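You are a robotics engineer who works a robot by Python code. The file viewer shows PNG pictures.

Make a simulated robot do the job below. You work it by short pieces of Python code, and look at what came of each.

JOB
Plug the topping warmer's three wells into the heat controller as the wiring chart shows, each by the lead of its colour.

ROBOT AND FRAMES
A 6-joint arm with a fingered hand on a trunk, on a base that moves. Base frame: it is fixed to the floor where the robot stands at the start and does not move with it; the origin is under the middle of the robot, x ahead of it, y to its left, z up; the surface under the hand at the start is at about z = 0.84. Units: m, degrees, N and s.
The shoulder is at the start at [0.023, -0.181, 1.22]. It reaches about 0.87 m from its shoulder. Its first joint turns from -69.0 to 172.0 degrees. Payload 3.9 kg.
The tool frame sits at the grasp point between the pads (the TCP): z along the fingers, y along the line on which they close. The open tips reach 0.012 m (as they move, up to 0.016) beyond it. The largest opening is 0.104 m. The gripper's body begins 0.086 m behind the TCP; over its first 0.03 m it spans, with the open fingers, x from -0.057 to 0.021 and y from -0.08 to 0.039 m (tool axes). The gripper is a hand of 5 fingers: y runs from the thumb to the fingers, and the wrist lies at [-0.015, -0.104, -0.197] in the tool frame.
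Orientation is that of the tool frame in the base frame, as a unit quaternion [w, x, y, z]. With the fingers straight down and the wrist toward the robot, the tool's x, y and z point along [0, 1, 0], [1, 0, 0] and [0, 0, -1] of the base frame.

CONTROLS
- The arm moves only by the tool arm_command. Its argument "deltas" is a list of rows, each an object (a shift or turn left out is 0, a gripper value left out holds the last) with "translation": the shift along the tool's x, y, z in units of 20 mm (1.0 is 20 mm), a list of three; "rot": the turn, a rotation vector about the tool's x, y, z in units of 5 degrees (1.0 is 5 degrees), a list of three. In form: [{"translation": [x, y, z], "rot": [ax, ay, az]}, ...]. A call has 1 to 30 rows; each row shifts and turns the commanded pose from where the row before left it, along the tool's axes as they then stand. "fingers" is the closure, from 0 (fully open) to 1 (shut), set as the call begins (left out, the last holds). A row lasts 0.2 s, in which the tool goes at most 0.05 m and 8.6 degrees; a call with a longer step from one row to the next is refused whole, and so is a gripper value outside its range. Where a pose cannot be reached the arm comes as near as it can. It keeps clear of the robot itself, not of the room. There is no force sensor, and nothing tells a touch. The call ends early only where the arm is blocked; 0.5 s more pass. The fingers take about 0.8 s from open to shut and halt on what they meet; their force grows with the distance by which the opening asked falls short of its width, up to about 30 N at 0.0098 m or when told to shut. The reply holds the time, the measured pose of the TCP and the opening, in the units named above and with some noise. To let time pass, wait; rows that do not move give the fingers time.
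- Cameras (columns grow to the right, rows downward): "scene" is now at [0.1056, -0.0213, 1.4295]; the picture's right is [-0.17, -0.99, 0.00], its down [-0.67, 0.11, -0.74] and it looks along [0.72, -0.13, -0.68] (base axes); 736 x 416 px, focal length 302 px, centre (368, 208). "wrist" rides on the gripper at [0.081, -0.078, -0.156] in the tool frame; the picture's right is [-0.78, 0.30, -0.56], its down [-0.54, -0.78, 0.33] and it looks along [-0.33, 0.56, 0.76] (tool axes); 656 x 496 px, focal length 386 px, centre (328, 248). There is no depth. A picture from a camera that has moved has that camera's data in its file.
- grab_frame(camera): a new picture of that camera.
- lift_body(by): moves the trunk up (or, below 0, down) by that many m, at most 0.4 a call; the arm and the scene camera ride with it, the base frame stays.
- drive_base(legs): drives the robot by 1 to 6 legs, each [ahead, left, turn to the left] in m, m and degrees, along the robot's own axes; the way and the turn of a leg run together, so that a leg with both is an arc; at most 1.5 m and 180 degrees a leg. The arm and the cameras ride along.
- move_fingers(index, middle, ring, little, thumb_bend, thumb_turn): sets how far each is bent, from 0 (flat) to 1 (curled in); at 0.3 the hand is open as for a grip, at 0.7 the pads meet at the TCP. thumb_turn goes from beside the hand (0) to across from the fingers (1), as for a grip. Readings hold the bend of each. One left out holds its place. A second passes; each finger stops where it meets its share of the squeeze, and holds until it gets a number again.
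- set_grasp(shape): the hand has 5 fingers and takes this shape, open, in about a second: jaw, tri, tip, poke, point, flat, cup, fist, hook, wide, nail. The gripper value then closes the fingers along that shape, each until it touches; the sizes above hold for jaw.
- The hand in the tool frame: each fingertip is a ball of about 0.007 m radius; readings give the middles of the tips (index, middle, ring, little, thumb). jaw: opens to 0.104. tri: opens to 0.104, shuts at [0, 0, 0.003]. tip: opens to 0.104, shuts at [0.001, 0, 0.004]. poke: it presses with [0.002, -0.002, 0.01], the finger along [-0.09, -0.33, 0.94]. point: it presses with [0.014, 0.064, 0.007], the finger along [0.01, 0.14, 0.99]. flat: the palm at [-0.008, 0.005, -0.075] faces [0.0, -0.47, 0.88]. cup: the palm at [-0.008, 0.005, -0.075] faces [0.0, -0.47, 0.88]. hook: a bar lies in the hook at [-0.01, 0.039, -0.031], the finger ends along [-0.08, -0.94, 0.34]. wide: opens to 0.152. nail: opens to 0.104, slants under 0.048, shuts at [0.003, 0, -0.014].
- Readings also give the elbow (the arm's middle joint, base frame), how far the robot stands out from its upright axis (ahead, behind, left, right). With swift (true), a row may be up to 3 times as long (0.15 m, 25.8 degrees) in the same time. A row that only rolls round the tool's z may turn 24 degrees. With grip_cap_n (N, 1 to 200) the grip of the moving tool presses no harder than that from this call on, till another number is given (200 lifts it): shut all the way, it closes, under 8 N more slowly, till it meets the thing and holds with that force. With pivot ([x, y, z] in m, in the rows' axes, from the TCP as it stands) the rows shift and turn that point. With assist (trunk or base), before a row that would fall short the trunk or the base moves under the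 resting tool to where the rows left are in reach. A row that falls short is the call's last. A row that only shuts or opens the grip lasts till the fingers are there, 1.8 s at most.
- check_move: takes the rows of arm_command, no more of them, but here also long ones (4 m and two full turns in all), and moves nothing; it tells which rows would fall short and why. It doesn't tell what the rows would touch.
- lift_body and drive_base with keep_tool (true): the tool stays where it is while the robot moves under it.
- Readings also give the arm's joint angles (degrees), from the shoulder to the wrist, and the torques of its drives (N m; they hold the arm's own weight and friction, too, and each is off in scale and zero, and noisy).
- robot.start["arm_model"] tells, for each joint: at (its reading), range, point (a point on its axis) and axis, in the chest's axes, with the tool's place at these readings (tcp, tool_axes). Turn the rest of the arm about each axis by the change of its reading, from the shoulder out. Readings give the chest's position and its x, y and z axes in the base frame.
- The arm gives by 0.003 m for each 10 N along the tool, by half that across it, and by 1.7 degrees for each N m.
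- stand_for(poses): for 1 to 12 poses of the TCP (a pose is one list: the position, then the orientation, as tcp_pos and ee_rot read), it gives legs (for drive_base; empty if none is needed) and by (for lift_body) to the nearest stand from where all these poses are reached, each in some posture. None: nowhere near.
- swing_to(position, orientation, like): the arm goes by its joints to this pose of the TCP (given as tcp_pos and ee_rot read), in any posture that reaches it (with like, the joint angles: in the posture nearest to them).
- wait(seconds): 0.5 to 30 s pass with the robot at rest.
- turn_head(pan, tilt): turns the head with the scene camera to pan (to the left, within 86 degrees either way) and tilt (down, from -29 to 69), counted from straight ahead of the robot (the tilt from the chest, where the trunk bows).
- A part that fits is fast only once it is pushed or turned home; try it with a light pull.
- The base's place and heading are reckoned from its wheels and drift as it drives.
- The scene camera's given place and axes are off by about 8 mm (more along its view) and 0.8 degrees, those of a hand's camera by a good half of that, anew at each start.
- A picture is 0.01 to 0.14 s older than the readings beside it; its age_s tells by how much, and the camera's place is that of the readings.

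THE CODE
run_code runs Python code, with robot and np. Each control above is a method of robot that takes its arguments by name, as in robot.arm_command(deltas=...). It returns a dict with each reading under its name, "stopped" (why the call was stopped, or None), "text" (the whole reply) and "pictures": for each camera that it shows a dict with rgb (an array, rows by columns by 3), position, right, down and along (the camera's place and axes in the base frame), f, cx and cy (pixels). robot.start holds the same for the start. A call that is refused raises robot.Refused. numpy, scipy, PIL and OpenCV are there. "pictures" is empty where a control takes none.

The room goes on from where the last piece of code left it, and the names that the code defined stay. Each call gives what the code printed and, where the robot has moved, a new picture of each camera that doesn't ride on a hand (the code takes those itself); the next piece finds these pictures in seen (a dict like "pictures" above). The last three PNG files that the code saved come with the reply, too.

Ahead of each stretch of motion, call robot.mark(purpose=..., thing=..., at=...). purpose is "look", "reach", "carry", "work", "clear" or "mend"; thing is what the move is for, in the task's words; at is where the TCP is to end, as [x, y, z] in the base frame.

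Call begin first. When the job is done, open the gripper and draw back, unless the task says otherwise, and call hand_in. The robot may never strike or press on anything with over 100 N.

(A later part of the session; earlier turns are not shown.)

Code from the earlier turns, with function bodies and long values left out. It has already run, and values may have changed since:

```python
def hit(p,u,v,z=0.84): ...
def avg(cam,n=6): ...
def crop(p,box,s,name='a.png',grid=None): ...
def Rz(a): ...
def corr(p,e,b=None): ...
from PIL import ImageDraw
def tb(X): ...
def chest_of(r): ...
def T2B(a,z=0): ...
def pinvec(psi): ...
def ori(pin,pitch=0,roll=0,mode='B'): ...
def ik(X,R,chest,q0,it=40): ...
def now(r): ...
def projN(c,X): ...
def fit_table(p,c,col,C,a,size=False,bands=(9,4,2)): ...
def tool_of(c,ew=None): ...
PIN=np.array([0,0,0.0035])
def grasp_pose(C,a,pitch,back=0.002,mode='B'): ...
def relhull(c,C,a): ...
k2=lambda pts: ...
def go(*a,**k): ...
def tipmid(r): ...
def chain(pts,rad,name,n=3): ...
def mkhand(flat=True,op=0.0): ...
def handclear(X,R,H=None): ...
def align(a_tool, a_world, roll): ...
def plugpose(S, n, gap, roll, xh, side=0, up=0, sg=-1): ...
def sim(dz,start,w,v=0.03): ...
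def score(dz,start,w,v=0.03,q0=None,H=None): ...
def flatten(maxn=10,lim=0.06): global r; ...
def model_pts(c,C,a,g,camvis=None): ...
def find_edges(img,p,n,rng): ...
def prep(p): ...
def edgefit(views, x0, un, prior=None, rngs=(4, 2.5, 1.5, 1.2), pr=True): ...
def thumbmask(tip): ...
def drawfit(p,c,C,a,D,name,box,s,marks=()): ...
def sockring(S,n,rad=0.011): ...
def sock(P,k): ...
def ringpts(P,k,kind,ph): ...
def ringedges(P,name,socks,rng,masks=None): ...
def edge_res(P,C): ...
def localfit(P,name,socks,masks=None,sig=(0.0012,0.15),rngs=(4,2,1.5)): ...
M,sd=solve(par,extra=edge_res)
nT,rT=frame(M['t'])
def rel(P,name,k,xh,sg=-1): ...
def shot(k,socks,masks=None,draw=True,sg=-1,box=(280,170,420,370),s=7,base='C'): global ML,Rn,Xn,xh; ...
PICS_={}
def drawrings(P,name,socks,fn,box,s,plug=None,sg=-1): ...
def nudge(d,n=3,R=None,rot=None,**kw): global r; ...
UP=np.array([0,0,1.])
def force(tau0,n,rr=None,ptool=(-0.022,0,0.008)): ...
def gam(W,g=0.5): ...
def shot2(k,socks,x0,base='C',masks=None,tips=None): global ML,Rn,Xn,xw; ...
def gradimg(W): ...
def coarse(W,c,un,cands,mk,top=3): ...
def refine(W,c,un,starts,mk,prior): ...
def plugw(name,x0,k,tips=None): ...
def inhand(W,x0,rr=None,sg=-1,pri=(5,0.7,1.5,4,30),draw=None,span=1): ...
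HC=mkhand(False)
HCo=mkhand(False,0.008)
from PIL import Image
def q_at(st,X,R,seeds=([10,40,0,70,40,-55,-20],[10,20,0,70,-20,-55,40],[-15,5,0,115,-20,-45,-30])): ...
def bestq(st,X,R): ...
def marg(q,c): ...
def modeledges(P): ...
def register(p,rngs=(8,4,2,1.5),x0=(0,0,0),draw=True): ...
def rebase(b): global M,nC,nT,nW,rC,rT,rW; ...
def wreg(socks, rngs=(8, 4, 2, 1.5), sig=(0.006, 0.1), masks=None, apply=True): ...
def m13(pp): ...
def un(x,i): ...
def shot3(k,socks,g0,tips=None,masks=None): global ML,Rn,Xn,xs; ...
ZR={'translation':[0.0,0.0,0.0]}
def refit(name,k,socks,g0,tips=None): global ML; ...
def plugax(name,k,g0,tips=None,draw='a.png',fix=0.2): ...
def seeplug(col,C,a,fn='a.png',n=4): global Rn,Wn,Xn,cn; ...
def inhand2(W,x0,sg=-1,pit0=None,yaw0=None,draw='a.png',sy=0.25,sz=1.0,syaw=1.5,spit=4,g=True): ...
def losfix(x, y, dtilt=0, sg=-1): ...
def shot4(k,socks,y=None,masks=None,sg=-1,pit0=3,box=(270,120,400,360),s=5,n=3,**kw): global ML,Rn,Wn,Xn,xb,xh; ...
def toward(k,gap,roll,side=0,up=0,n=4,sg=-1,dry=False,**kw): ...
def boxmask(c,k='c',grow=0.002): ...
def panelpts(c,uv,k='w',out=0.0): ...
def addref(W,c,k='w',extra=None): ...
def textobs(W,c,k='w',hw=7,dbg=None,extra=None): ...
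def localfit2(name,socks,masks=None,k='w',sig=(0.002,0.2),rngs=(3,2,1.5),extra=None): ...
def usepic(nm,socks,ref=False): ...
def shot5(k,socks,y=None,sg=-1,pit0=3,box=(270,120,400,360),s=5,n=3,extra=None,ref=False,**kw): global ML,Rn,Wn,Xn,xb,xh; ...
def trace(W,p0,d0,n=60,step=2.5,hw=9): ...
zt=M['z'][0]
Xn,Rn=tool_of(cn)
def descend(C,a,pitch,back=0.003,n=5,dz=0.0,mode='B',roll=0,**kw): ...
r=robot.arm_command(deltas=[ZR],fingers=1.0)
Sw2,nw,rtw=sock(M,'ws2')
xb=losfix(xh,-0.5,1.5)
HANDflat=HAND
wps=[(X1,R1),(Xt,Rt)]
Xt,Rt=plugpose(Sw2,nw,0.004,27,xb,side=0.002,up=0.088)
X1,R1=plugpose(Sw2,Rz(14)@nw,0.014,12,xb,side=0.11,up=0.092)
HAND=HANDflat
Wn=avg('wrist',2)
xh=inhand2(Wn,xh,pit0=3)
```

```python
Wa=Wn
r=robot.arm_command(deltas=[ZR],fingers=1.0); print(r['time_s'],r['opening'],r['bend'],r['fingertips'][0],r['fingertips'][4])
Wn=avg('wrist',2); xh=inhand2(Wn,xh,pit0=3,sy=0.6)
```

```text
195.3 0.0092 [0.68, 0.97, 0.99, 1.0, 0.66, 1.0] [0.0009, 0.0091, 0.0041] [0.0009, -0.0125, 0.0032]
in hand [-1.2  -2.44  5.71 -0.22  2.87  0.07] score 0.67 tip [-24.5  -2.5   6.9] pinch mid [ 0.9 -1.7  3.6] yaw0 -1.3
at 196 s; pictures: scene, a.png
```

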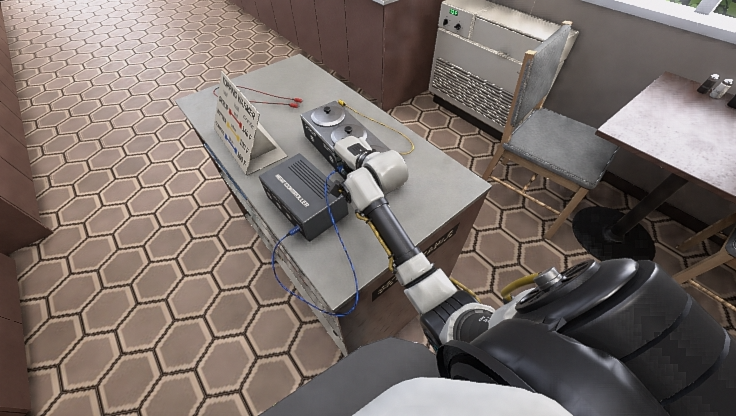

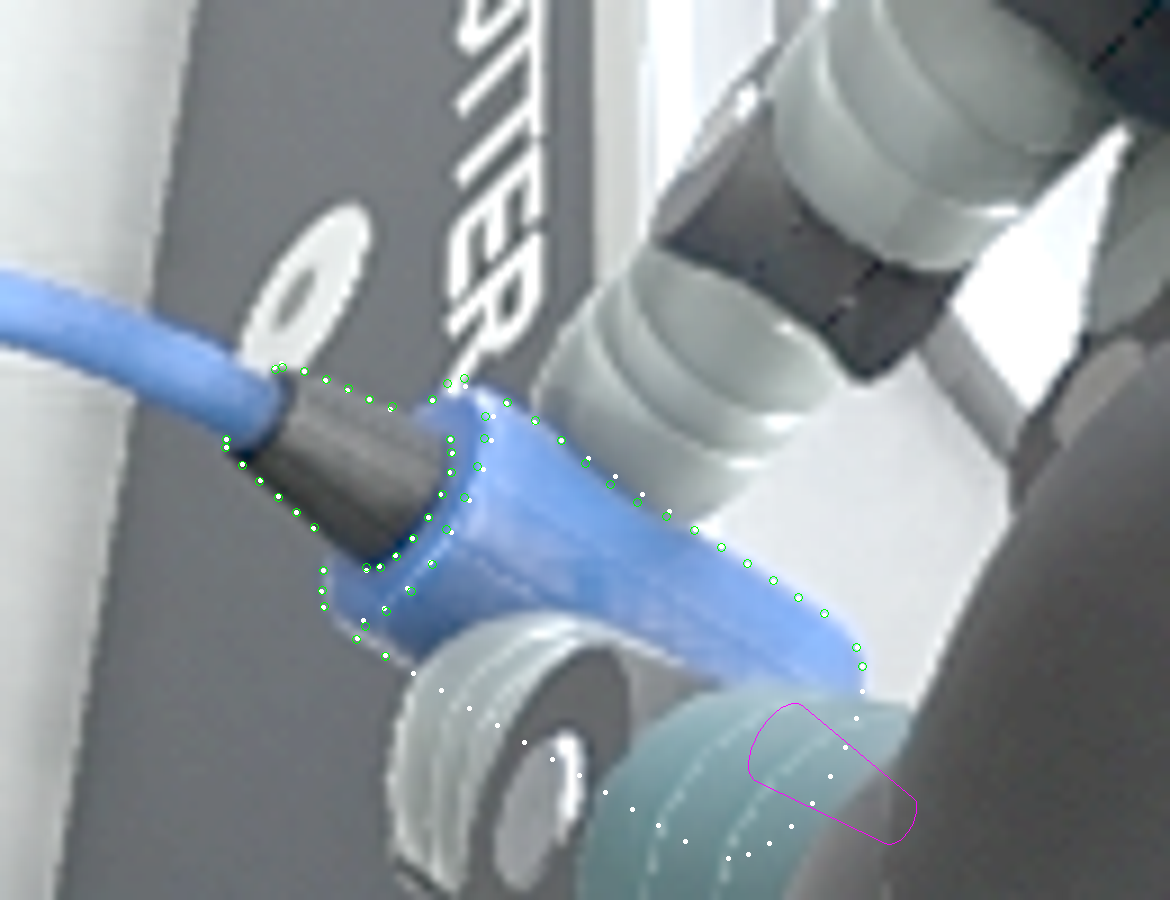

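```python
flatten(maxn=6,lim=0.12)
shot5('ws2',['ws0','ws1','ws2'],sy=0.6,box=(230,190,400,450),s=4,ref=True,n=2)
```

```text
198.3 [0.67, 0.76, 0.79, 0.81, 0.67, 1.0] 0.0074 [0.0011, 0.0098, 0.0042] [0.0, -0.0133, 0.0031]
199.6 [0.67, 0.34, 0.42, 0.54, 0.66, 1.0] 0.0075 [0.0011, 0.0098, 0.0042] [0.0014, -0.0126, 0.0028]
200.8 [0.67, 0.12, 0.15, 0.16, 0.67, 1.0] 0.0075 [0.0011, 0.0098, 0.0042] [0.0014, -0.0126, 0.0028]
202.1 [0.71, 0.0, 0.0, 0.0, 0.69, 1.0] 0.0003 [0.0019, 0.0038, 0.0028] [0.0017, -0.0085, 0.0016]
in hand [-2.7  -2.57  2.64 -0.98  3.73 -0.  ] score 0.23 tip [-26.   -3.    4.2] pinch mid [ 1.8 -2.4  2.2] yaw0 -1.4
S25 corr [-1.37 -1.18 -0.45 -0.22  0.15  0.27] rms 0.47 [('ws0', 'o', 28), ('ws1', 'o', 19), ('ws2', 'o', 28), ('ws2', 'h', 10)] patches 64
tip: gap 6.8 right 8.0 up 86.4 | axis right 2.1 up -3.1 deg
at 203 s; pictures: scene, a.png, b.png
```

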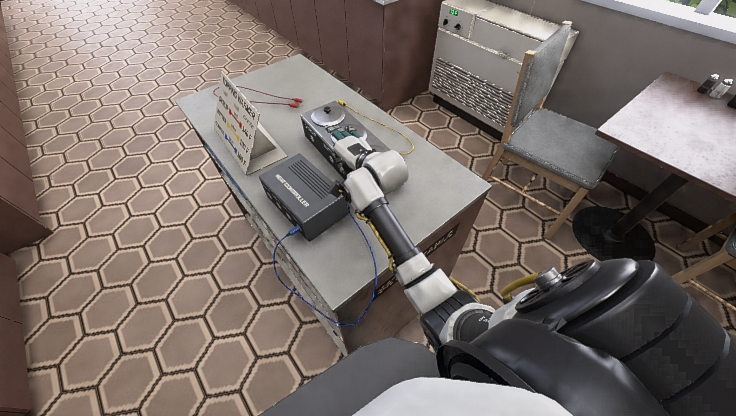

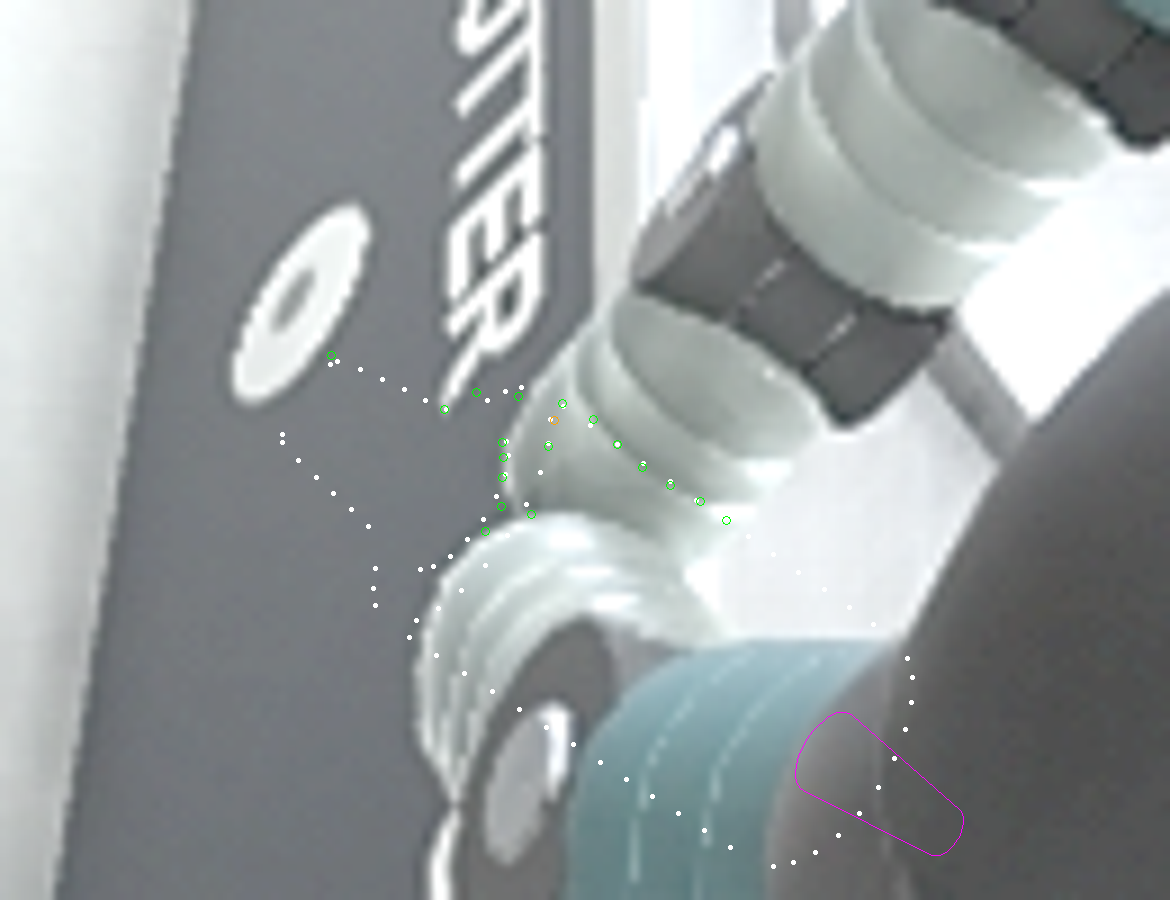

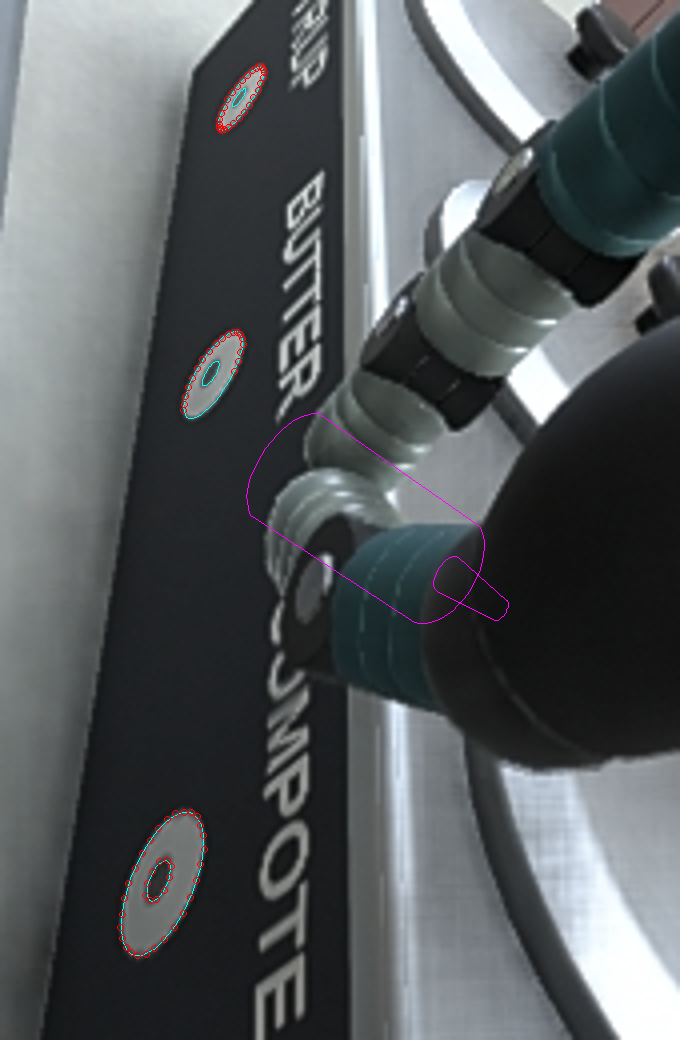

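```python
Ps=avg('scene',3); crop(Ps,(230,150,470,350),5,'s.png')
Wn=avg('wrist',2); Image.fromarray(Wn['rgb']).resize((1312,992),Image.LANCZOS).save('w.png')
```

```text
at 203 s; pictures: s.png, w.png
```

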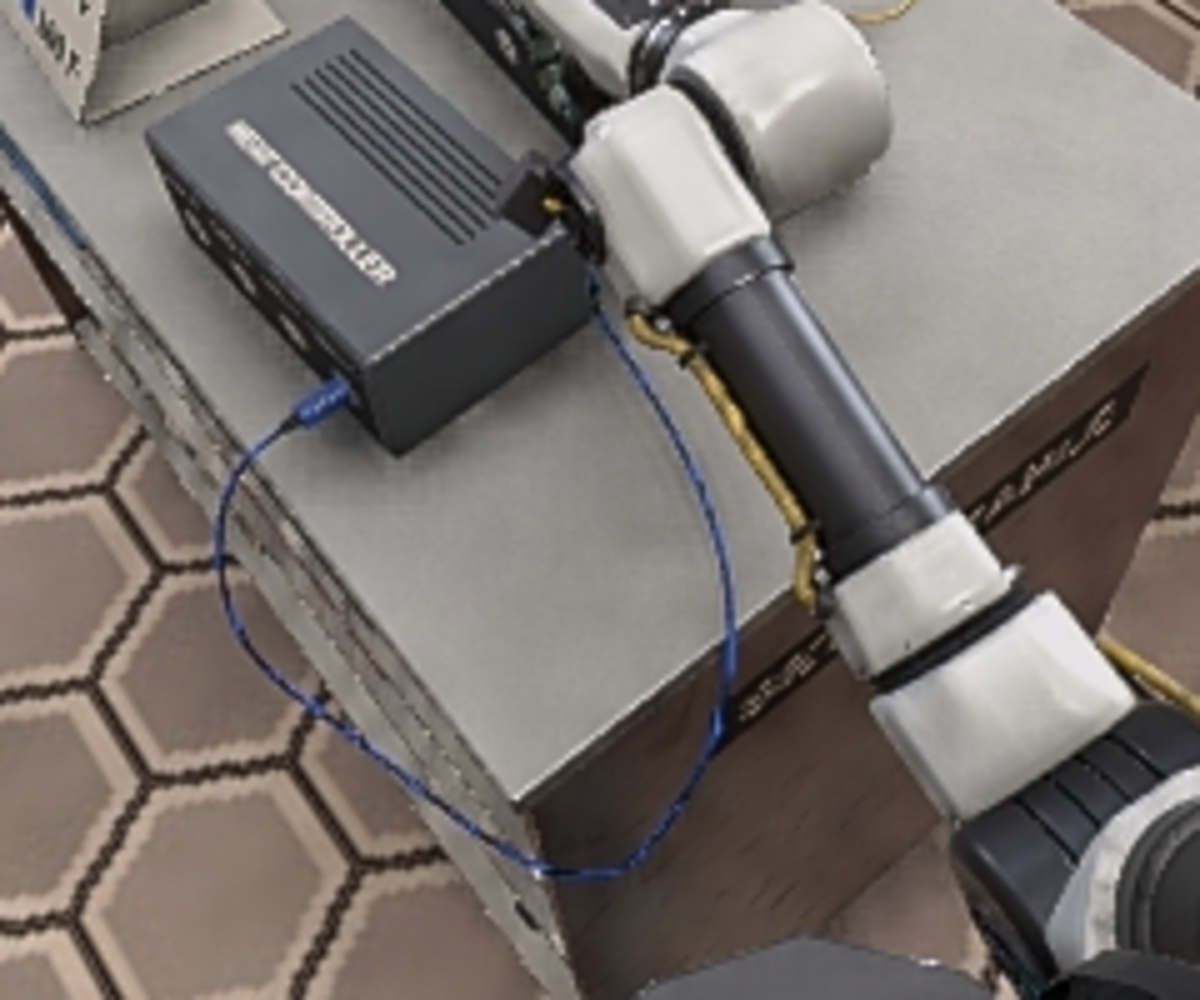

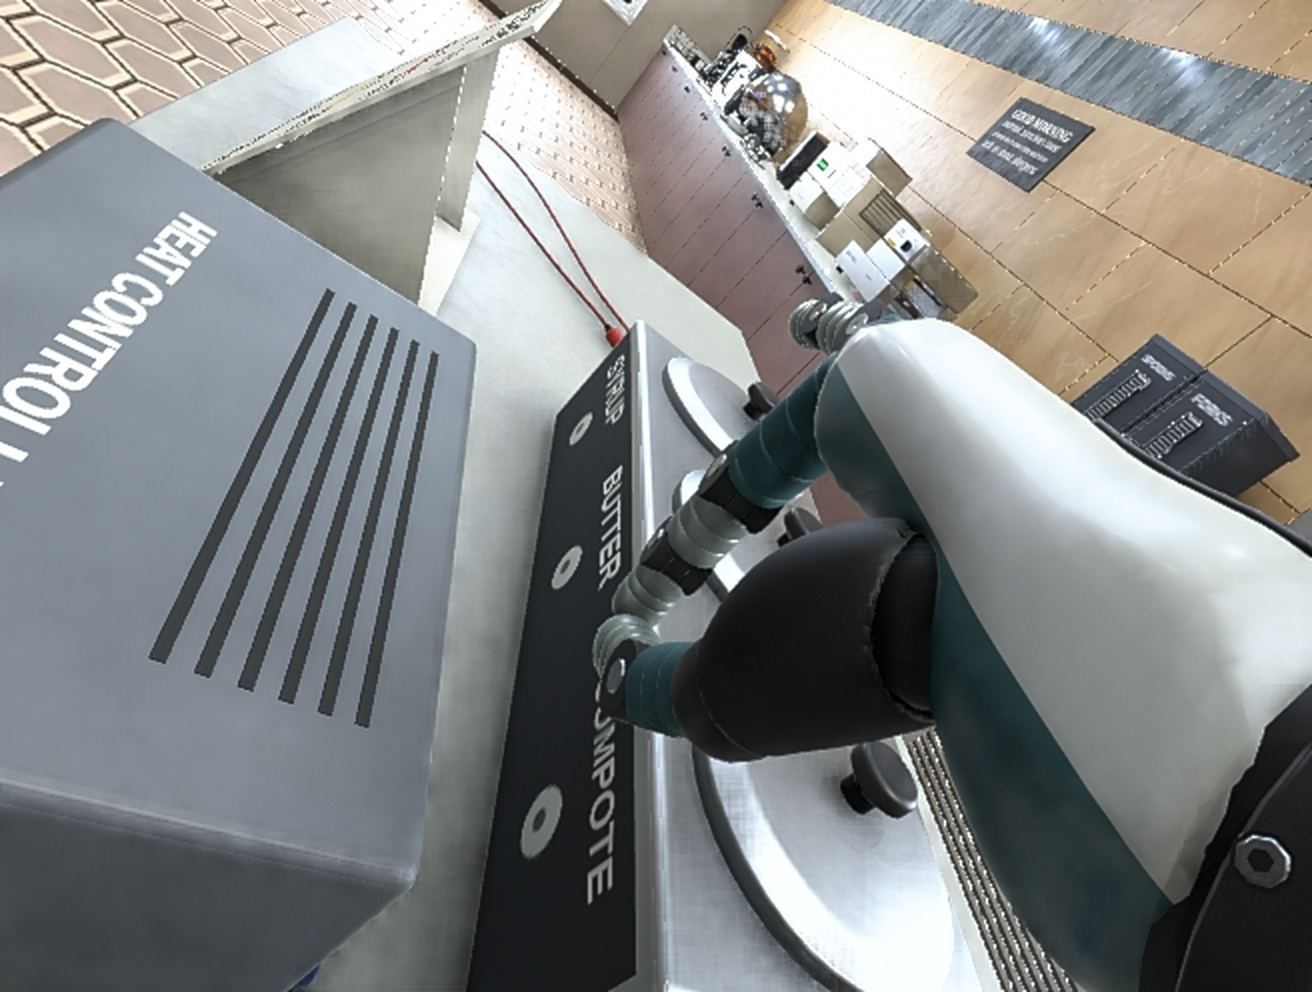

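```python
cs_=corr(Ps,M['es']); cab=np.array([hit(cs_,230+u/5,150+v/5,z=zt+0.002) for u,v in[(597,305),(640,375),(685,450),(715,520),(730,600)]]); print([tb(x).round(3).tolist() for x in cab])
Cc=cab[1]*0.2+cab[2]*0.8; ac=cab[1]-cab[3]; ac/=np.linalg.norm(ac); print(tb(Cc),np.degrees(np.arctan2(ac@rT,-ac@nT)))
Rc=ori(ac,4,0); Xc=Cc+UP*0.005-Rc@PIN; print(handclear(Xc,Rc,HCo))
X0,R0=now(r); HAND=HCo
wps=[(T2B((0.39,0.21),0.975),ori(pinvec(-25),3,12)),(Xc+UP*0.075-rT*0.005,ori(Rz(-15)@ac,4,2)),(Xc+UP*0.025,Rc)]
go(wps,v=0.03,w=7.5,dry=True)
```

```text
[[0.355, 0.207], [0.409, 0.196], [0.463, 0.185], [0.506, 0.171], [0.545, 0.148]]
[0.4522 0.1874] -74.96783701987947
{'camera': ('table', 142), 'flange': ('warmer', 75), 'index': ('table', -1), 'little': ('ctrl', 35), 'middle': ('table', 37), 'palm': ('ctrl', 36), 'ring': ('table', 41), 'thumb': ('table', -1)}
rows 14 ikerr 0.0 arm (0.094, 'warmer', 'wrist', 14) hand (0.024, 'table', 'index', 14) 
 qmin [  8.  10.   0.  92.   8. -94. -76.] qmax [ 14.  30.   0. 110.  61. -45.   1.] dqmax 9.0
every row is in reach
at 203 s; pictures: scene
```

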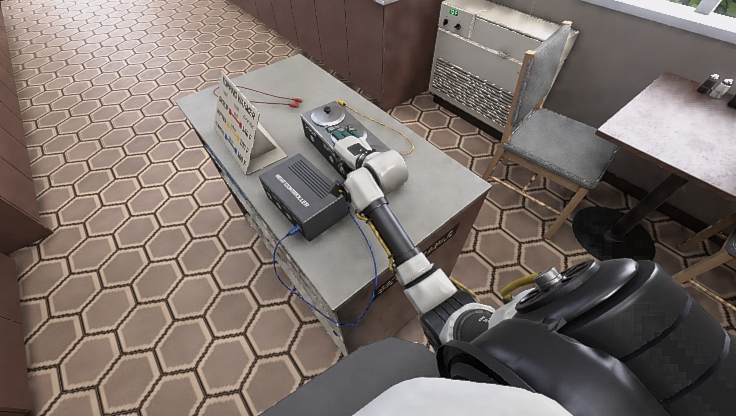

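```python
robot.mark(purpose='mend',thing='cord of the blue lead',at=list(map(float,Xc)))
go(wps,v=0.03,w=7.5,fingers=0.75,grip_cap_n=8); print(r['shape'],r['fingertips'])
Wn=avg('wrist',3); cn=corr(Wn,M['ew']); Xn,Rn=tool_of(cn)
im=Image.fromarray(Wn['rgb']).resize((1312,992),Image.LANCZOS); d=ImageDraw.Draw(im)
for u,v in projN(cn,cab)*2: d.ellipse([u-3,v-3,u+3,v+3],fill='red')
im.save('w.png')
```

```text
rows 14 ikerr 0.0 arm (0.094, 'warmer', 'wrist', 14) hand (0.024, 'table', 'index', 14) 
 qmin [  8.  10.   0.  92.   8. -94. -76.] qmax [ 14.  30.   0. 110.  61. -45.   1.] dqmax 9.0
{'stopped': None, 'time_s': 205.7, 'tcp_pos': [0.8612, 0.2021, 0.8782], 'ee_rot': [0.018, 0.865, 0.5, -0.029], 'opening': 0.0275, 'bend': [0.6, 0.93, 0.95, 0.96, 0.59, 1.0], 'joint angles': [13.7, 22.2, 0.0, 93.5, 58.4, -94.8, -74.9], 'joint torques': [9.86, 5.99, 0.23, 4.52, -0.11, 0.18, 0.05], 'chest position': [1.2732, 0.537, 1.3414]}
!! ["joints allow a turn about the tool's z of: [90.0, -30.0]"]
 err mm [1.3 0.6 0.5] deg [ 0.02 -0.15  0.16]
tip [[-0.0002, 0.0201, 0.004], [-0.0092, -0.0037, -0.0466], [-0.0242, -0.0065, -0.055], [-0.0358, -0.0086, -0.0621], [0.0001, -0.0211, 0.0033]]
at 206 s; pictures: scene, w.png
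```

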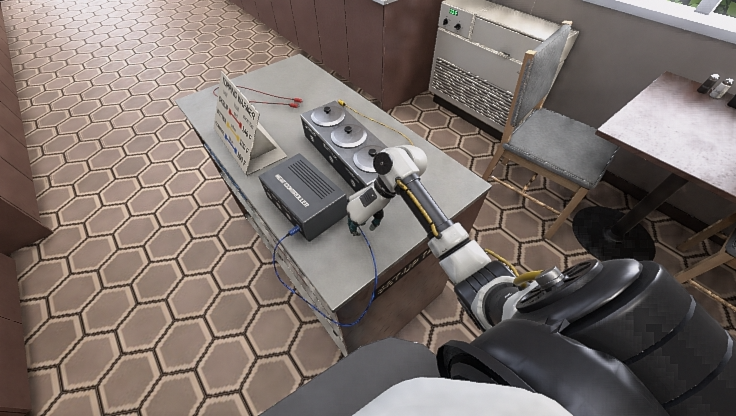

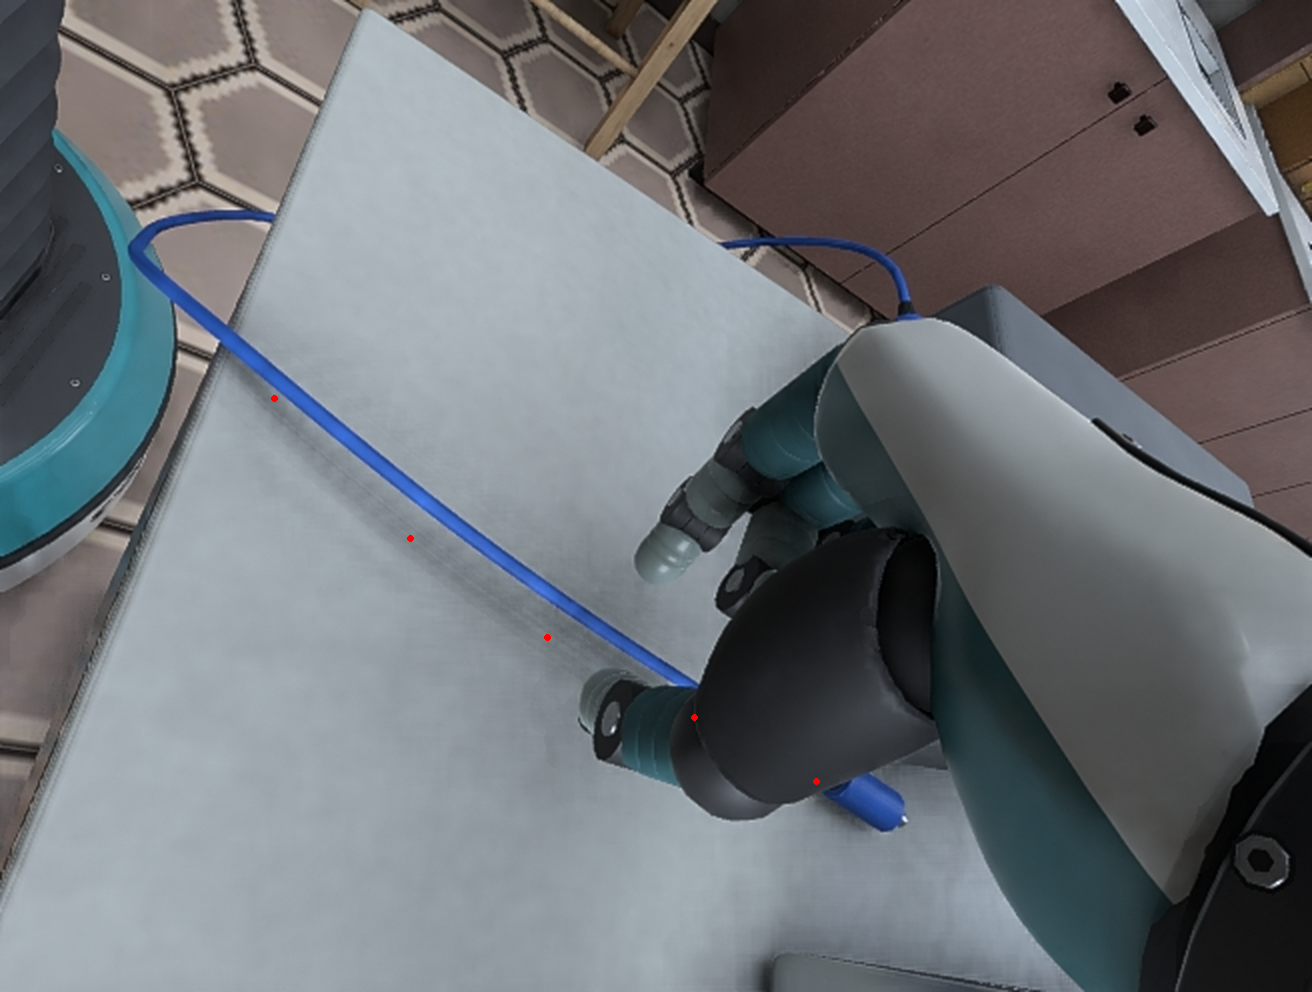

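```python
T=trace(Wn,(342,340),(-1,-0.62),n=120,hw=7)
Cb=hit(cn,436,401,z=zt+0.0073); print('plug',tb(Cb))
pts3=[]
for u,v in[(640,375),(685,450),(715,520),(730,600)]:
    hs=np.arange(0,0.04,0.0005); P=np.array([hit(cs_,230+u/5,150+v/5,z=zt+h) for h in hs]); pp=projN(cn,P); dd=np.linalg.norm(pp[:,None]-T[None,:,:2],axis=2).min(1); i=dd.argmin(); pts3.append(P[i]); print(tb(P[i]).round(4),hs[i],dd[i].round(1))
print('width check',[(int(u),round(w,1),round(float(4.0*386/w))) for u,v,w in T[5::15]])
print([ (round(float((p-cn['position'])@cn['along']*1000))) for p in pts3])
```

```text
plug [0.3332 0.211 ]
[0.4165 0.1914] 0.015 14.8
[0.4705 0.1794] 0.0175 0.9
[0.5124 0.1651] 0.0175 0.4
[0.5475 0.1456] 0.008 0.5
width check [(328, np.float64(7.1), 218), (297, np.float64(7.6), 203), (266, np.float64(7.9), 195), (236, np.float64(8.1), 191), (206, np.float64(8.4), 185), (177, np.float64(8.5), 181), (148, np.float64(8.4), 183), (120, np.float64(8.6), 179)]
[221, 197, 181, 178]
at 206 s; pictures: none, as the robot has not moved
```

```python
cp=np.array([hit(cn,u,v,z=zt+0.0145) for u,v,w in T[:40]]); rr_=np.array([tb(x) for x in cp]); i=np.abs(rr_[:,0]-0.448).argmin(); Cc=cp[i]; ac=cp[max(i-6,0)]-cp[i+6]; ac/=np.linalg.norm(ac); print(tb(Cc),np.degrees(np.arctan2(ac@rT,-ac@nT)))
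Rc=ori(ac,4,0); print(handclear(Cc-Rc@PIN,Rc,HCo)['little'])
descend(Cc,ac,4,back=0,n=3,dz=-0.0005)
r=robot.arm_command(deltas=[ZR],fingers=1.0,grip_cap_n=9); print(r['time_s'],r['opening'],r['fingertips'][0],r['fingertips'][4])
Wn=avg('wrist',1); crop(Wn,(200,200,480,440),4,'a.png')
```

```text
[0.4476 0.1845] -74.35856938351868
('ctrl', 30)
move [ -1.3  -7.5 -17.6] [ 0.   0.1 -0.6]
206.6 None 0.0275 [9.93, 5.53, 0.28, 4.57, -0.09, 0.34, 0.0] [-0.0002, 0.0201, 0.004] [0.0001, -0.0211, 0.0033] []
208.5 0.0 [0.0009, 0.006, 0.0049] [0.0006, -0.0066, 0.0039]
at 209 s; pictures: scene, a.png
```

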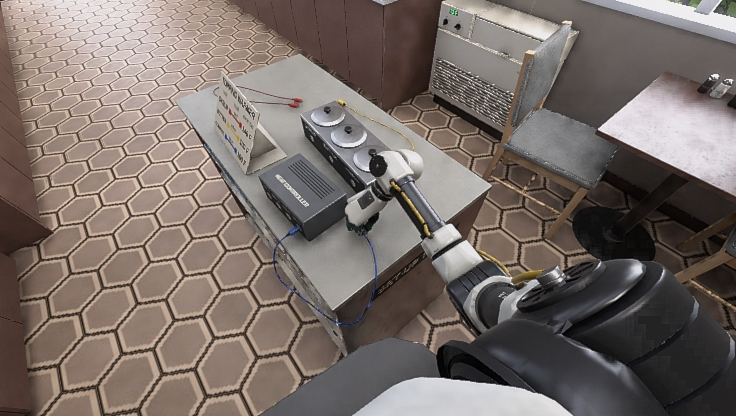

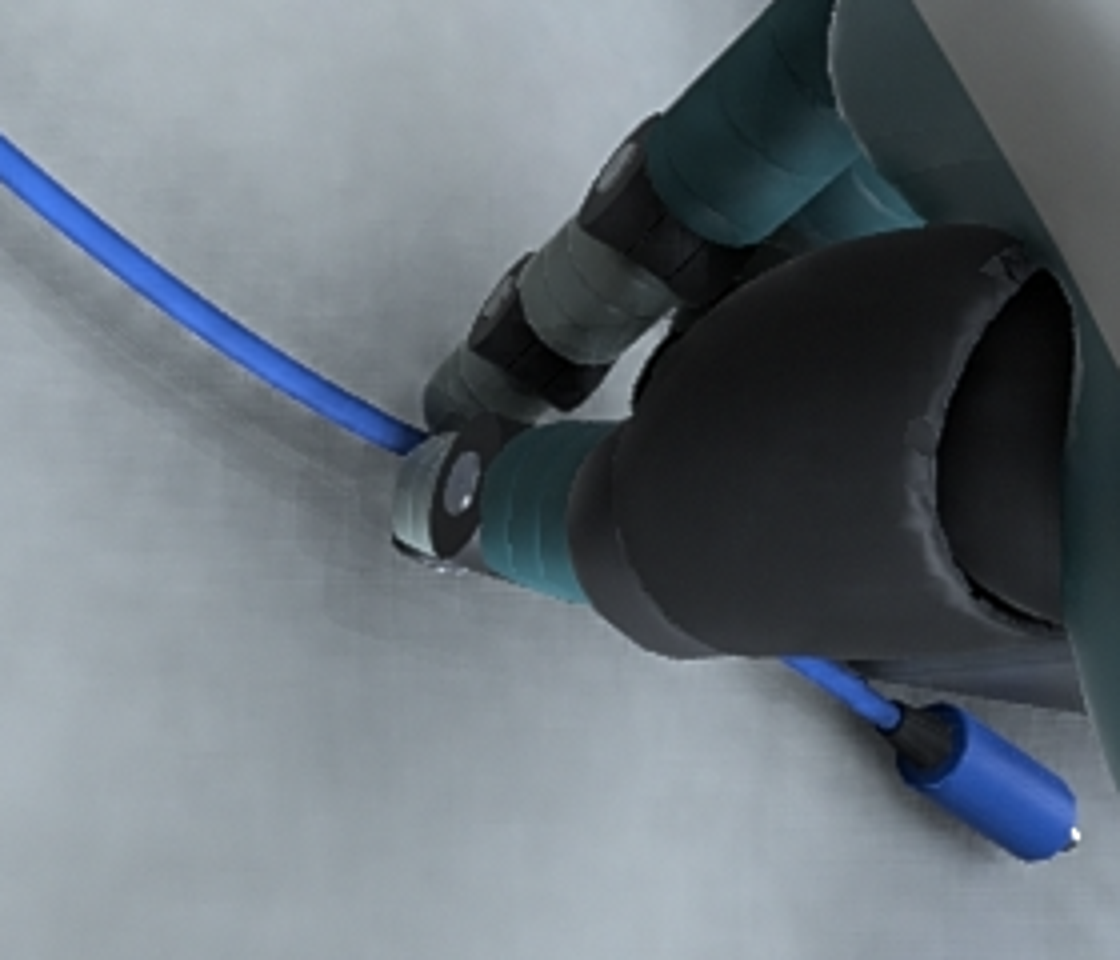

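```python
Wn=avg('wrist',3); cn=corr(Wn,M['ew']); Xn,Rn=tool_of(cn); f=np.array(r['fingertips']); m=Xn+Rn@((f[0]+f[4])/2); print(tb(m),m[2]-zt)
dz=zt+0.0066-m[2]; X0,R0=now(r); D1=T2B((0.546,0.172))-T2B(tb(m))
go([(X0+UP*dz*0.6,R0),(X0+UP*dz,R0),(X0+UP*dz+D1*0.05,R0),(X0+UP*dz+D1*0.6,R0)],v=0.011,smooth=False)
Wn=avg('wrist',2); cn=corr(Wn,M['ew']); Xn,Rn=tool_of(cn); m=Xn+Rn@((f[0]+f[4])/2); print(tb(m),m[2]-zt); crop(Wn,(200,200,480,440),4,'a.png')
```

```text
[0.447  0.1835] 0.014061176394763786
rows 9 ikerr 0.1 arm (0.076, 'warmer', 'wrist', 1) hand (0.002, 'table', 'thumb', 2) 
 qmin [  3.  21.   0.  88.  57. -93. -79.] qmax [ 15.  26.   0. 101.  62. -89. -74.] dqmax 2.0
{'stopped': None, 'time_s': 214.2, 'tcp_pos': [0.8834, 0.2495, 0.8534], 'ee_rot': [0.019, 0.868, 0.495, -0.03], 'opening': 0.0, 'bend': [0.7, 1.0, 1.0, 1.0, 0.7, 1.0], 'joint angles': [3.1, 25.0, 0.0, 101.3, 60.5, -89.6, -73.7], 'joint torques': [7.62, 6.03, 0.2, 4.09, -0.2, 0.27, -0.02], 'chest position': [1.2723, 0.5373, 1.3419]}
!! ["joints allow a turn about the tool's z of: [90.0, -30.0]"]
 err mm [ 0.7  0.3 -1.5] deg [ 0. -0. -0.]
[0.5057 0.1765] 0.00730418062221716
at 215 s; pictures: scene, a.png
```

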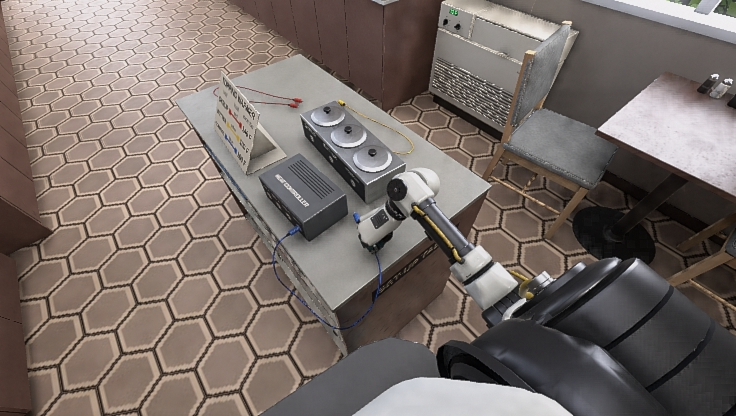

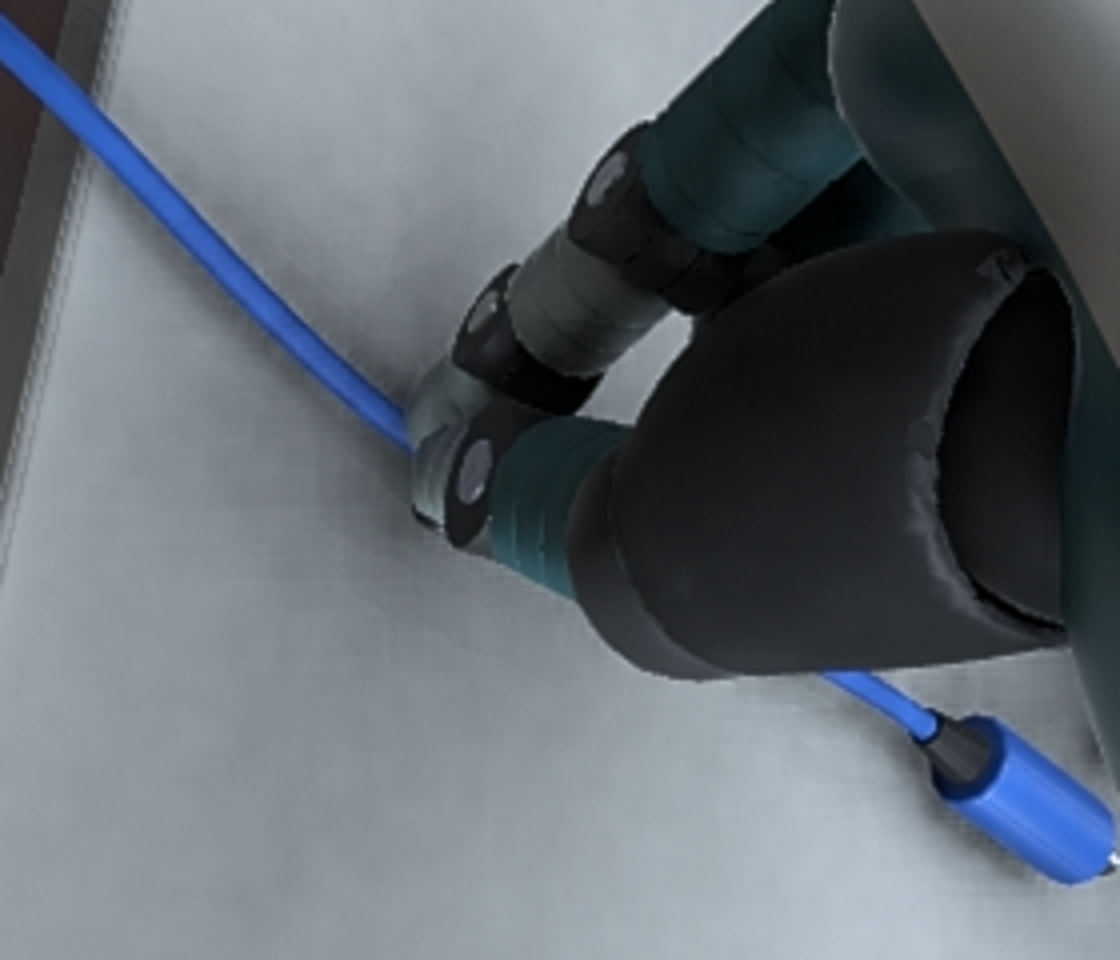

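```python
X0,R0=now(r); D1=T2B((0.547,0.177))-T2B(tb(m))
go([(X0+D1,R0)],v=0.011)
Wn=avg('wrist',1); cn=corr(Wn,M['ew']); Xn,Rn=tool_of(cn)
C0=hit(cn,200+1025/4,200+800/4,z=zt+0.0073); Cb1,ab1,Q=fit_table(Wn,cn,'b',C0,pinvec(-75)); print(tb(Cb1))
Xp,Rp=grasp_pose(Cb1,ab1,4,0.003); print(handclear(Xp,Rp,HCo))
robot.mark(purpose='mend',thing='free plug of the blue lead',at=list(map(float,Xp)))
X0,R0=now(r)
r=robot.arm_command(deltas=[{'translation':[0,0,-0.35]},{'translation':[-0.3,0,-0.8]}])
go([(X0+UP*0.04+ab1*0.04,R0),(Xp+UP*0.028,Rp)],v=0.025,fingers=0.74)
Cb1,ab1=seeplug('b',Cb1,ab1,n=3); print(tb(Cb1),r['fingertips'])
```

```text
rows 6 ikerr 0.1 arm (0.123, 'table', 'wrist', 0) hand (0.0, 'table', 'thumb', 0) 
 qmin [ -6.  25.   0. 101.  61. -89. -74.] qmax [  3.  31.   0. 108.  65. -84. -72.] dqmax 2.0
{'stopped': None, 'time_s': 218.4, 'tcp_pos': [0.8937, 0.2898, 0.8541], 'ee_rot': [0.018, 0.868, 0.495, -0.031], 'opening': 0.0, 'bend': [0.7, 1.0, 1.0, 1.0, 0.7, 1.0], 'joint angles': [-5.5, 30.4, 0.0, 108.9, 64.5, -85.0, -71.3], 'joint torques': [5.44, 7.17, 0.26, 3.81, 0.01, 0.13, 0.03], 'chest position': [1.2722, 0.5377, 1.3419]}
!! ["joints allow a turn about the tool's z of: [90.0, -40.0]"]
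 err mm [0.  0.3 0.7] deg [ 0.04  0.16 -0.01]
plug [0.8416 0.1871 0.8495] psi -75.5 L 0.0276 R 0.0073 med 0.21 225
[0.4337 0.2013]
{'camera': ('table', 141), 'flange': ('warmer', 62), 'index': ('table', 0), 'little': ('ctrl', 20), 'middle': ('table', 37), 'palm': ('ctrl', 22), 'ring': ('ctrl', 32), 'thumb': ('table', 0)}
rows 7 ikerr 0.1 arm (0.086, 'warmer', 'wrist', 7) hand (0.02, 'ctrl', 'little', 7) 
 qmin [ -5.  23.   0.  87.  59. -95. -78.] qmax [ 18.  33.   0. 111.  68. -85. -68.] dqmax 5.0
{'stopped': None, 'time_s': 222.0, 'tcp_pos': [0.8456, 0.1891, 0.8818], 'ee_rot': [0.017, 0.866, 0.499, -0.03], 'opening': 0.0269, 'bend': [0.59, 0.93, 0.95, 0.96, 0.59, 1.0], 'joint angles': [17.6, 22.3, 0.0, 88.5, 58.1, -95.4, -76.8], 'joint torques': [9.95, 6.54, 0.1, 4.62, 0.08, 0.2, 0.06], 'chest position': [1.272, 0.5368, 1.3427]}
!! ["joints allow a turn about the tool's z of: [100.0, -30.0]"]
 err mm [ 2.4 -0.8  0.8] deg [ 0.06  0.   -0.48]
plug [0.8429 0.1886 0.8495] psi -76.9 L 0.0276 R 0.0073 med 0.29 195
in tool [-0.8 -2.4 32.6] [-0.997  0.035  0.068]
[0.4355 0.2004] [[0.0006, 0.021, 0.0041], [-0.0097, -0.003, -0.0473], [-0.0245, -0.0075, -0.0558], [-0.037, -0.009, -0.0612], [0.0002, -0.0217, 0.0031]]
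at 222 s; pictures: scene, a.png
```

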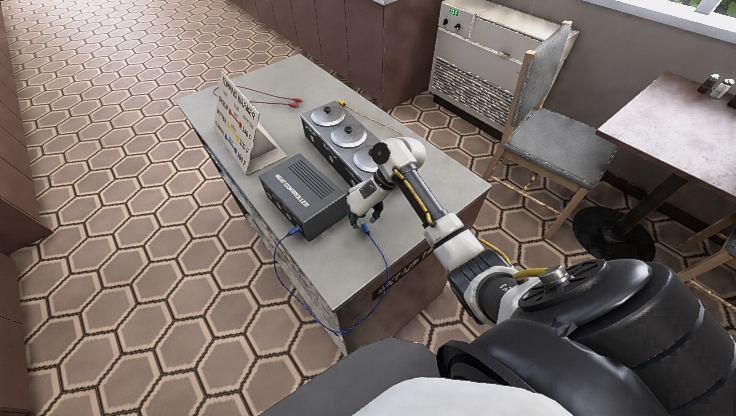

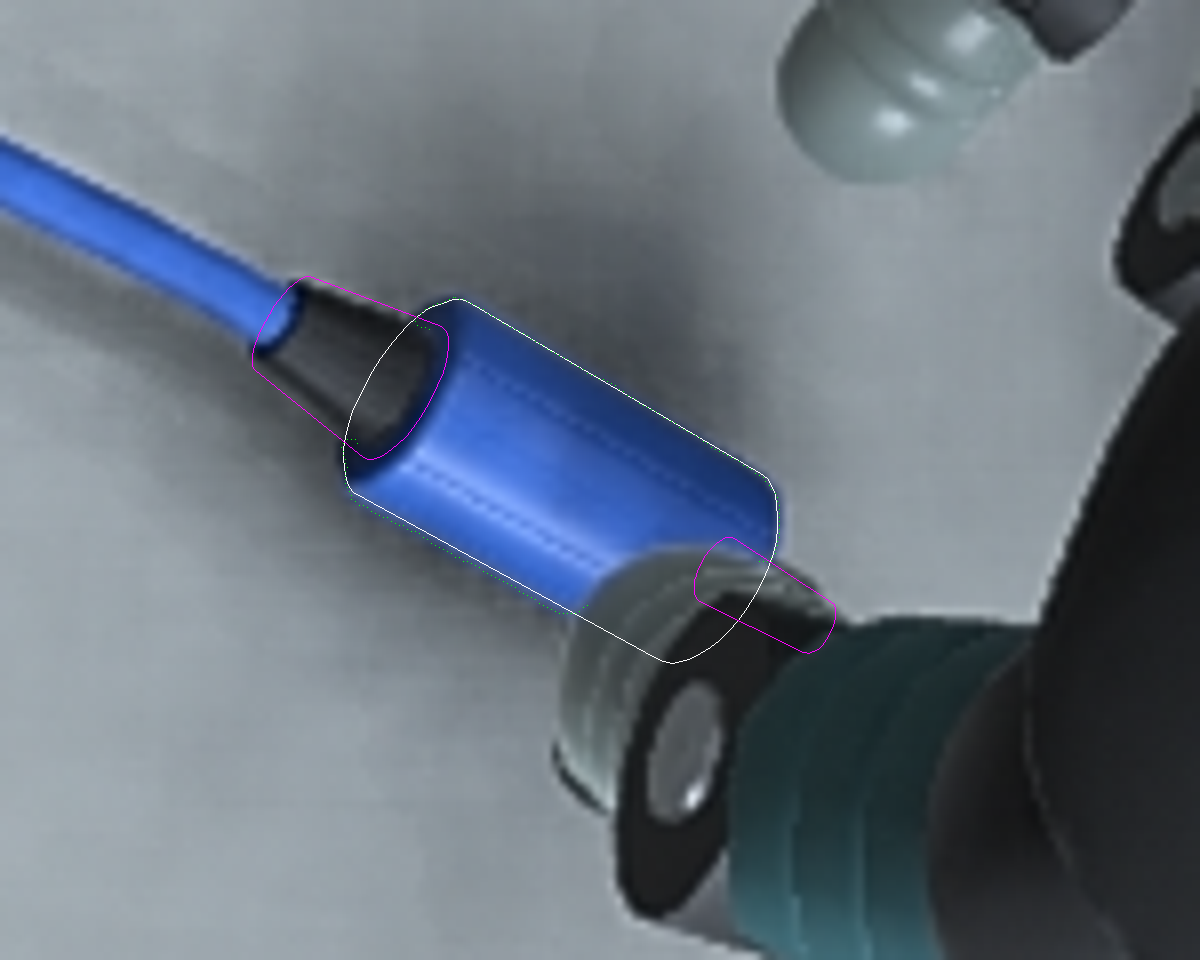

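```python
descend(Cb1,ab1,4,back=0.003,dz=0.0015,roll=3,fingers=0.79,n=4)
Cb1,ab1=seeplug('b',Cb1,ab1,n=3); print(r['tcp_pos'],r['fingertips'])
```

```text
move [ -2.5   1.1 -27.4] [-1.6 -2.6  2. ]
223.3 None 0.0226 [10.04, 6.63, 0.21, 4.36, 0.15, 0.09, 0.06] [-0.0004, 0.0179, 0.0032] [-0.0004, -0.0189, 0.0027] []
plug [0.8426 0.1888 0.8495] psi -75.7 L 0.0276 R 0.0073 med 0.4 286
in tool [-2.1  0.7  4.6] [-0.997 -0.026  0.072]
[0.8406, 0.1904, 0.8545] [[-0.0004, 0.0179, 0.0032], [-0.008, -0.0035, -0.0471], [-0.0241, -0.0072, -0.0548], [-0.037, -0.009, -0.0612], [-0.0004, -0.0189, 0.0027]]
at 223 s; pictures: scene, a.png
```

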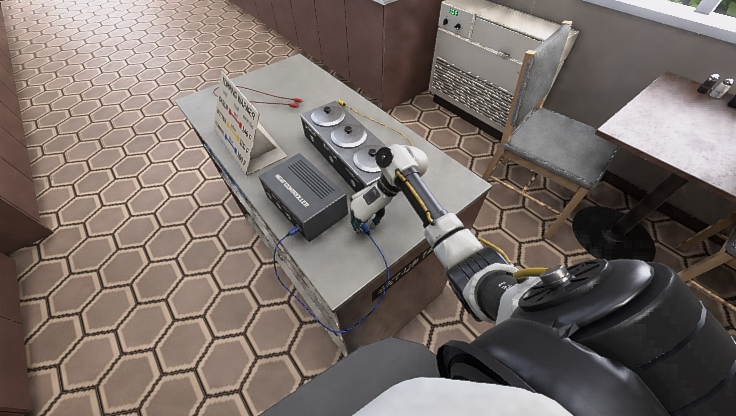

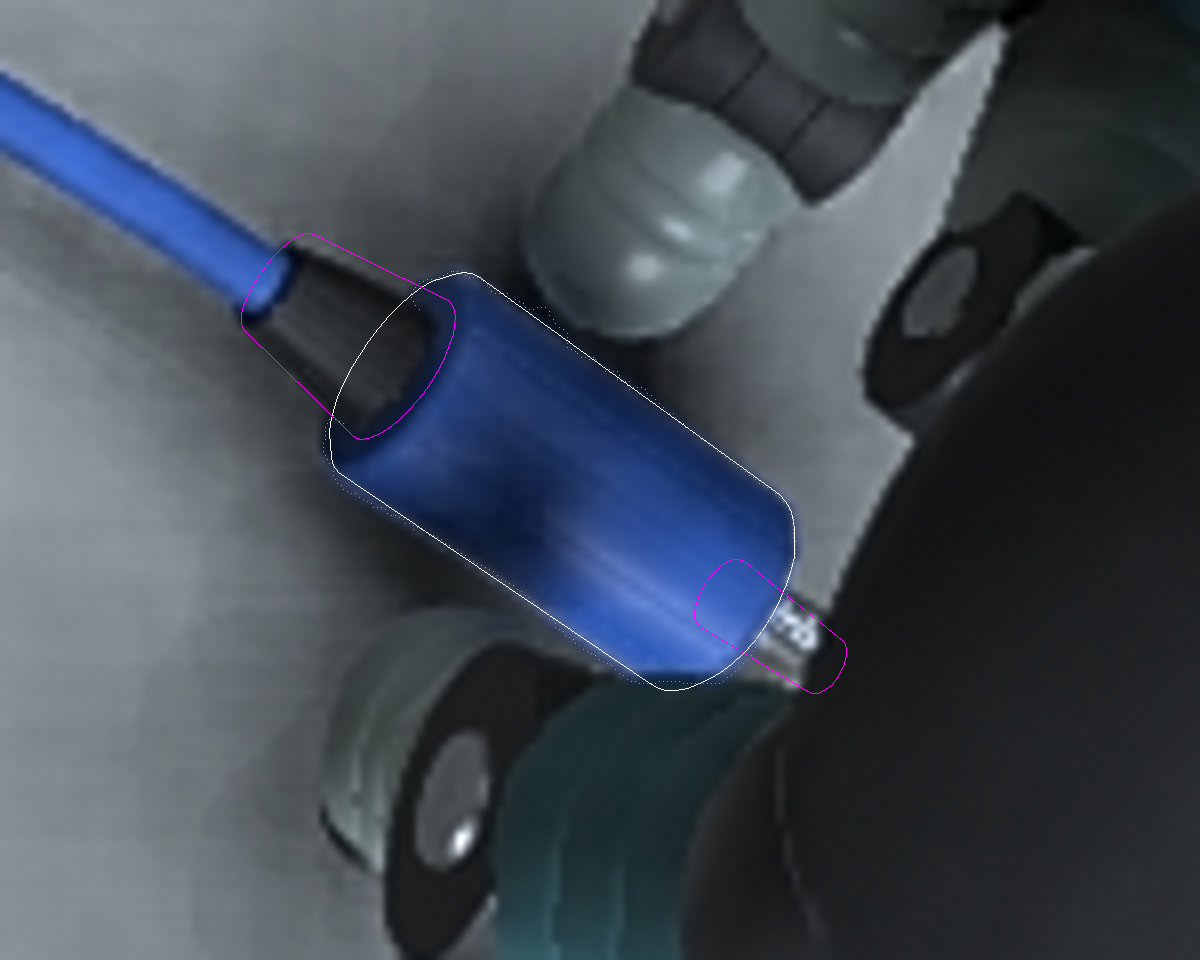

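```python
snap=lambda:robot.grab_frame(camera='wrist')['pictures']['wrist']
nudge(Rn@np.array([0.0009,0.001,0])-UP*0.0033,2,fingers=0.83); print(r['tcp_pos']); S_=[snap()]
r=robot.arm_command(deltas=[ZR],fingers=1.0,grip_cap_n=24); print(r['time_s'],r['tcp_pos'],r['opening'],r['bend'],r['fingertips'][0],r['fingertips'][4]); S_.append(snap())
robot.mark(purpose='carry',thing='blue lead plug to COMPOTE',at=list(map(float,Sw2+nw*0.03)))
rows=[{'translation':list(map(float,Rn.T@(UP*s)/0.02))} for s in(0.008,0.02,0.03,0.03,0.022)]
r=robot.arm_command(deltas=rows,fingers=1.0); print(r['time_s'],r['opening'],r['bend'],r['fingertips'][0],r['fingertips'][4]); S_.append(snap())
for i in range(6):
    r=robot.move_fingers(middle=0,ring=0,little=0); print(r['time_s'],r['bend'],r['opening'],r['fingertips'][0],r['fingertips'][4])
    if i==1: S_.append(snap())
    if max(r['bend'][1:4])<0.1 or r['opening']<0.005: break
S_.append(snap())
def strip(S_,fn='a.png',box=(265,270,365,345),s=5):
    ims=[Image.fromarray(gam(p)['rgb']).crop(box).resize(((box[2]-box[0])*s,(box[3]-box[1])*s),Image.BICUBIC) for p in S_]; w,h=ims[0].size; o=Image.new('RGB',(w*3,h*((len(ims)+2)//3)))
    for i,m in enumerate(ims):
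        d=ImageDraw.Draw(m)
        for x in range(0,w,50): d.line([x,0,x,h],fill=(255,0,0),width=1) if x%100==0 else None
        for y in range(0,h,100): d.line([0,y,w,y],fill=(255,0,0),width=1)
        o.paste(m,((i%3)*w,(i//3)*h))
    o.save(fn)
strip(S_+[PICS_['S22'][0]])
```

```text
224.1 None 0.0204 [10.05, 5.96, 0.07, 4.16, 0.16, 0.1, 0.05] [0.001, 0.0134, 0.002] [0.0015, -0.0137, 0.0012] []
[0.8416, 0.1907, 0.8516]
224.8 [0.8418, 0.1911, 0.8521] 0.0154 [0.69, 1.0, 1.0, 1.0, 0.65, 1.0] [0.0022, 0.0102, 0.0024] [-0.0007, -0.0108, 0.0017]
226.2 0.0156 [0.68, 1.0, 1.0, 1.0, 0.65, 1.0] [0.002, 0.0109, 0.0028] [-0.0006, -0.0107, 0.0014]
227.8 [0.68, 0.84, 0.87, 0.88, 0.65, 1.0] 0.0073 [0.002, 0.0109, 0.0028] [0.001, -0.0107, 0.0011]
229.1 [0.68, 0.59, 0.7, 0.73, 0.65, 1.0] 0.0073 [0.002, 0.0109, 0.0028] [0.001, -0.0107, 0.0011]
230.6 [0.68, 0.23, 0.32, 0.47, 0.63, 1.0] 0.0071 [0.002, 0.0109, 0.0028] [0.001, -0.0107, 0.0011]
231.9 [0.68, 0.1, 0.14, 0.15, 0.64, 1.0] 0.0072 [0.002, 0.0109, 0.0028] [0.0022, -0.0108, 0.0022]
232.8 [0.68, 0.0, 0.05, 0.03, 0.66, 0.99] 0.0069 [0.0018, 0.0112, 0.0022] [0.003, -0.01, 0.0023]
at 233 s; pictures: scene, a.png
```

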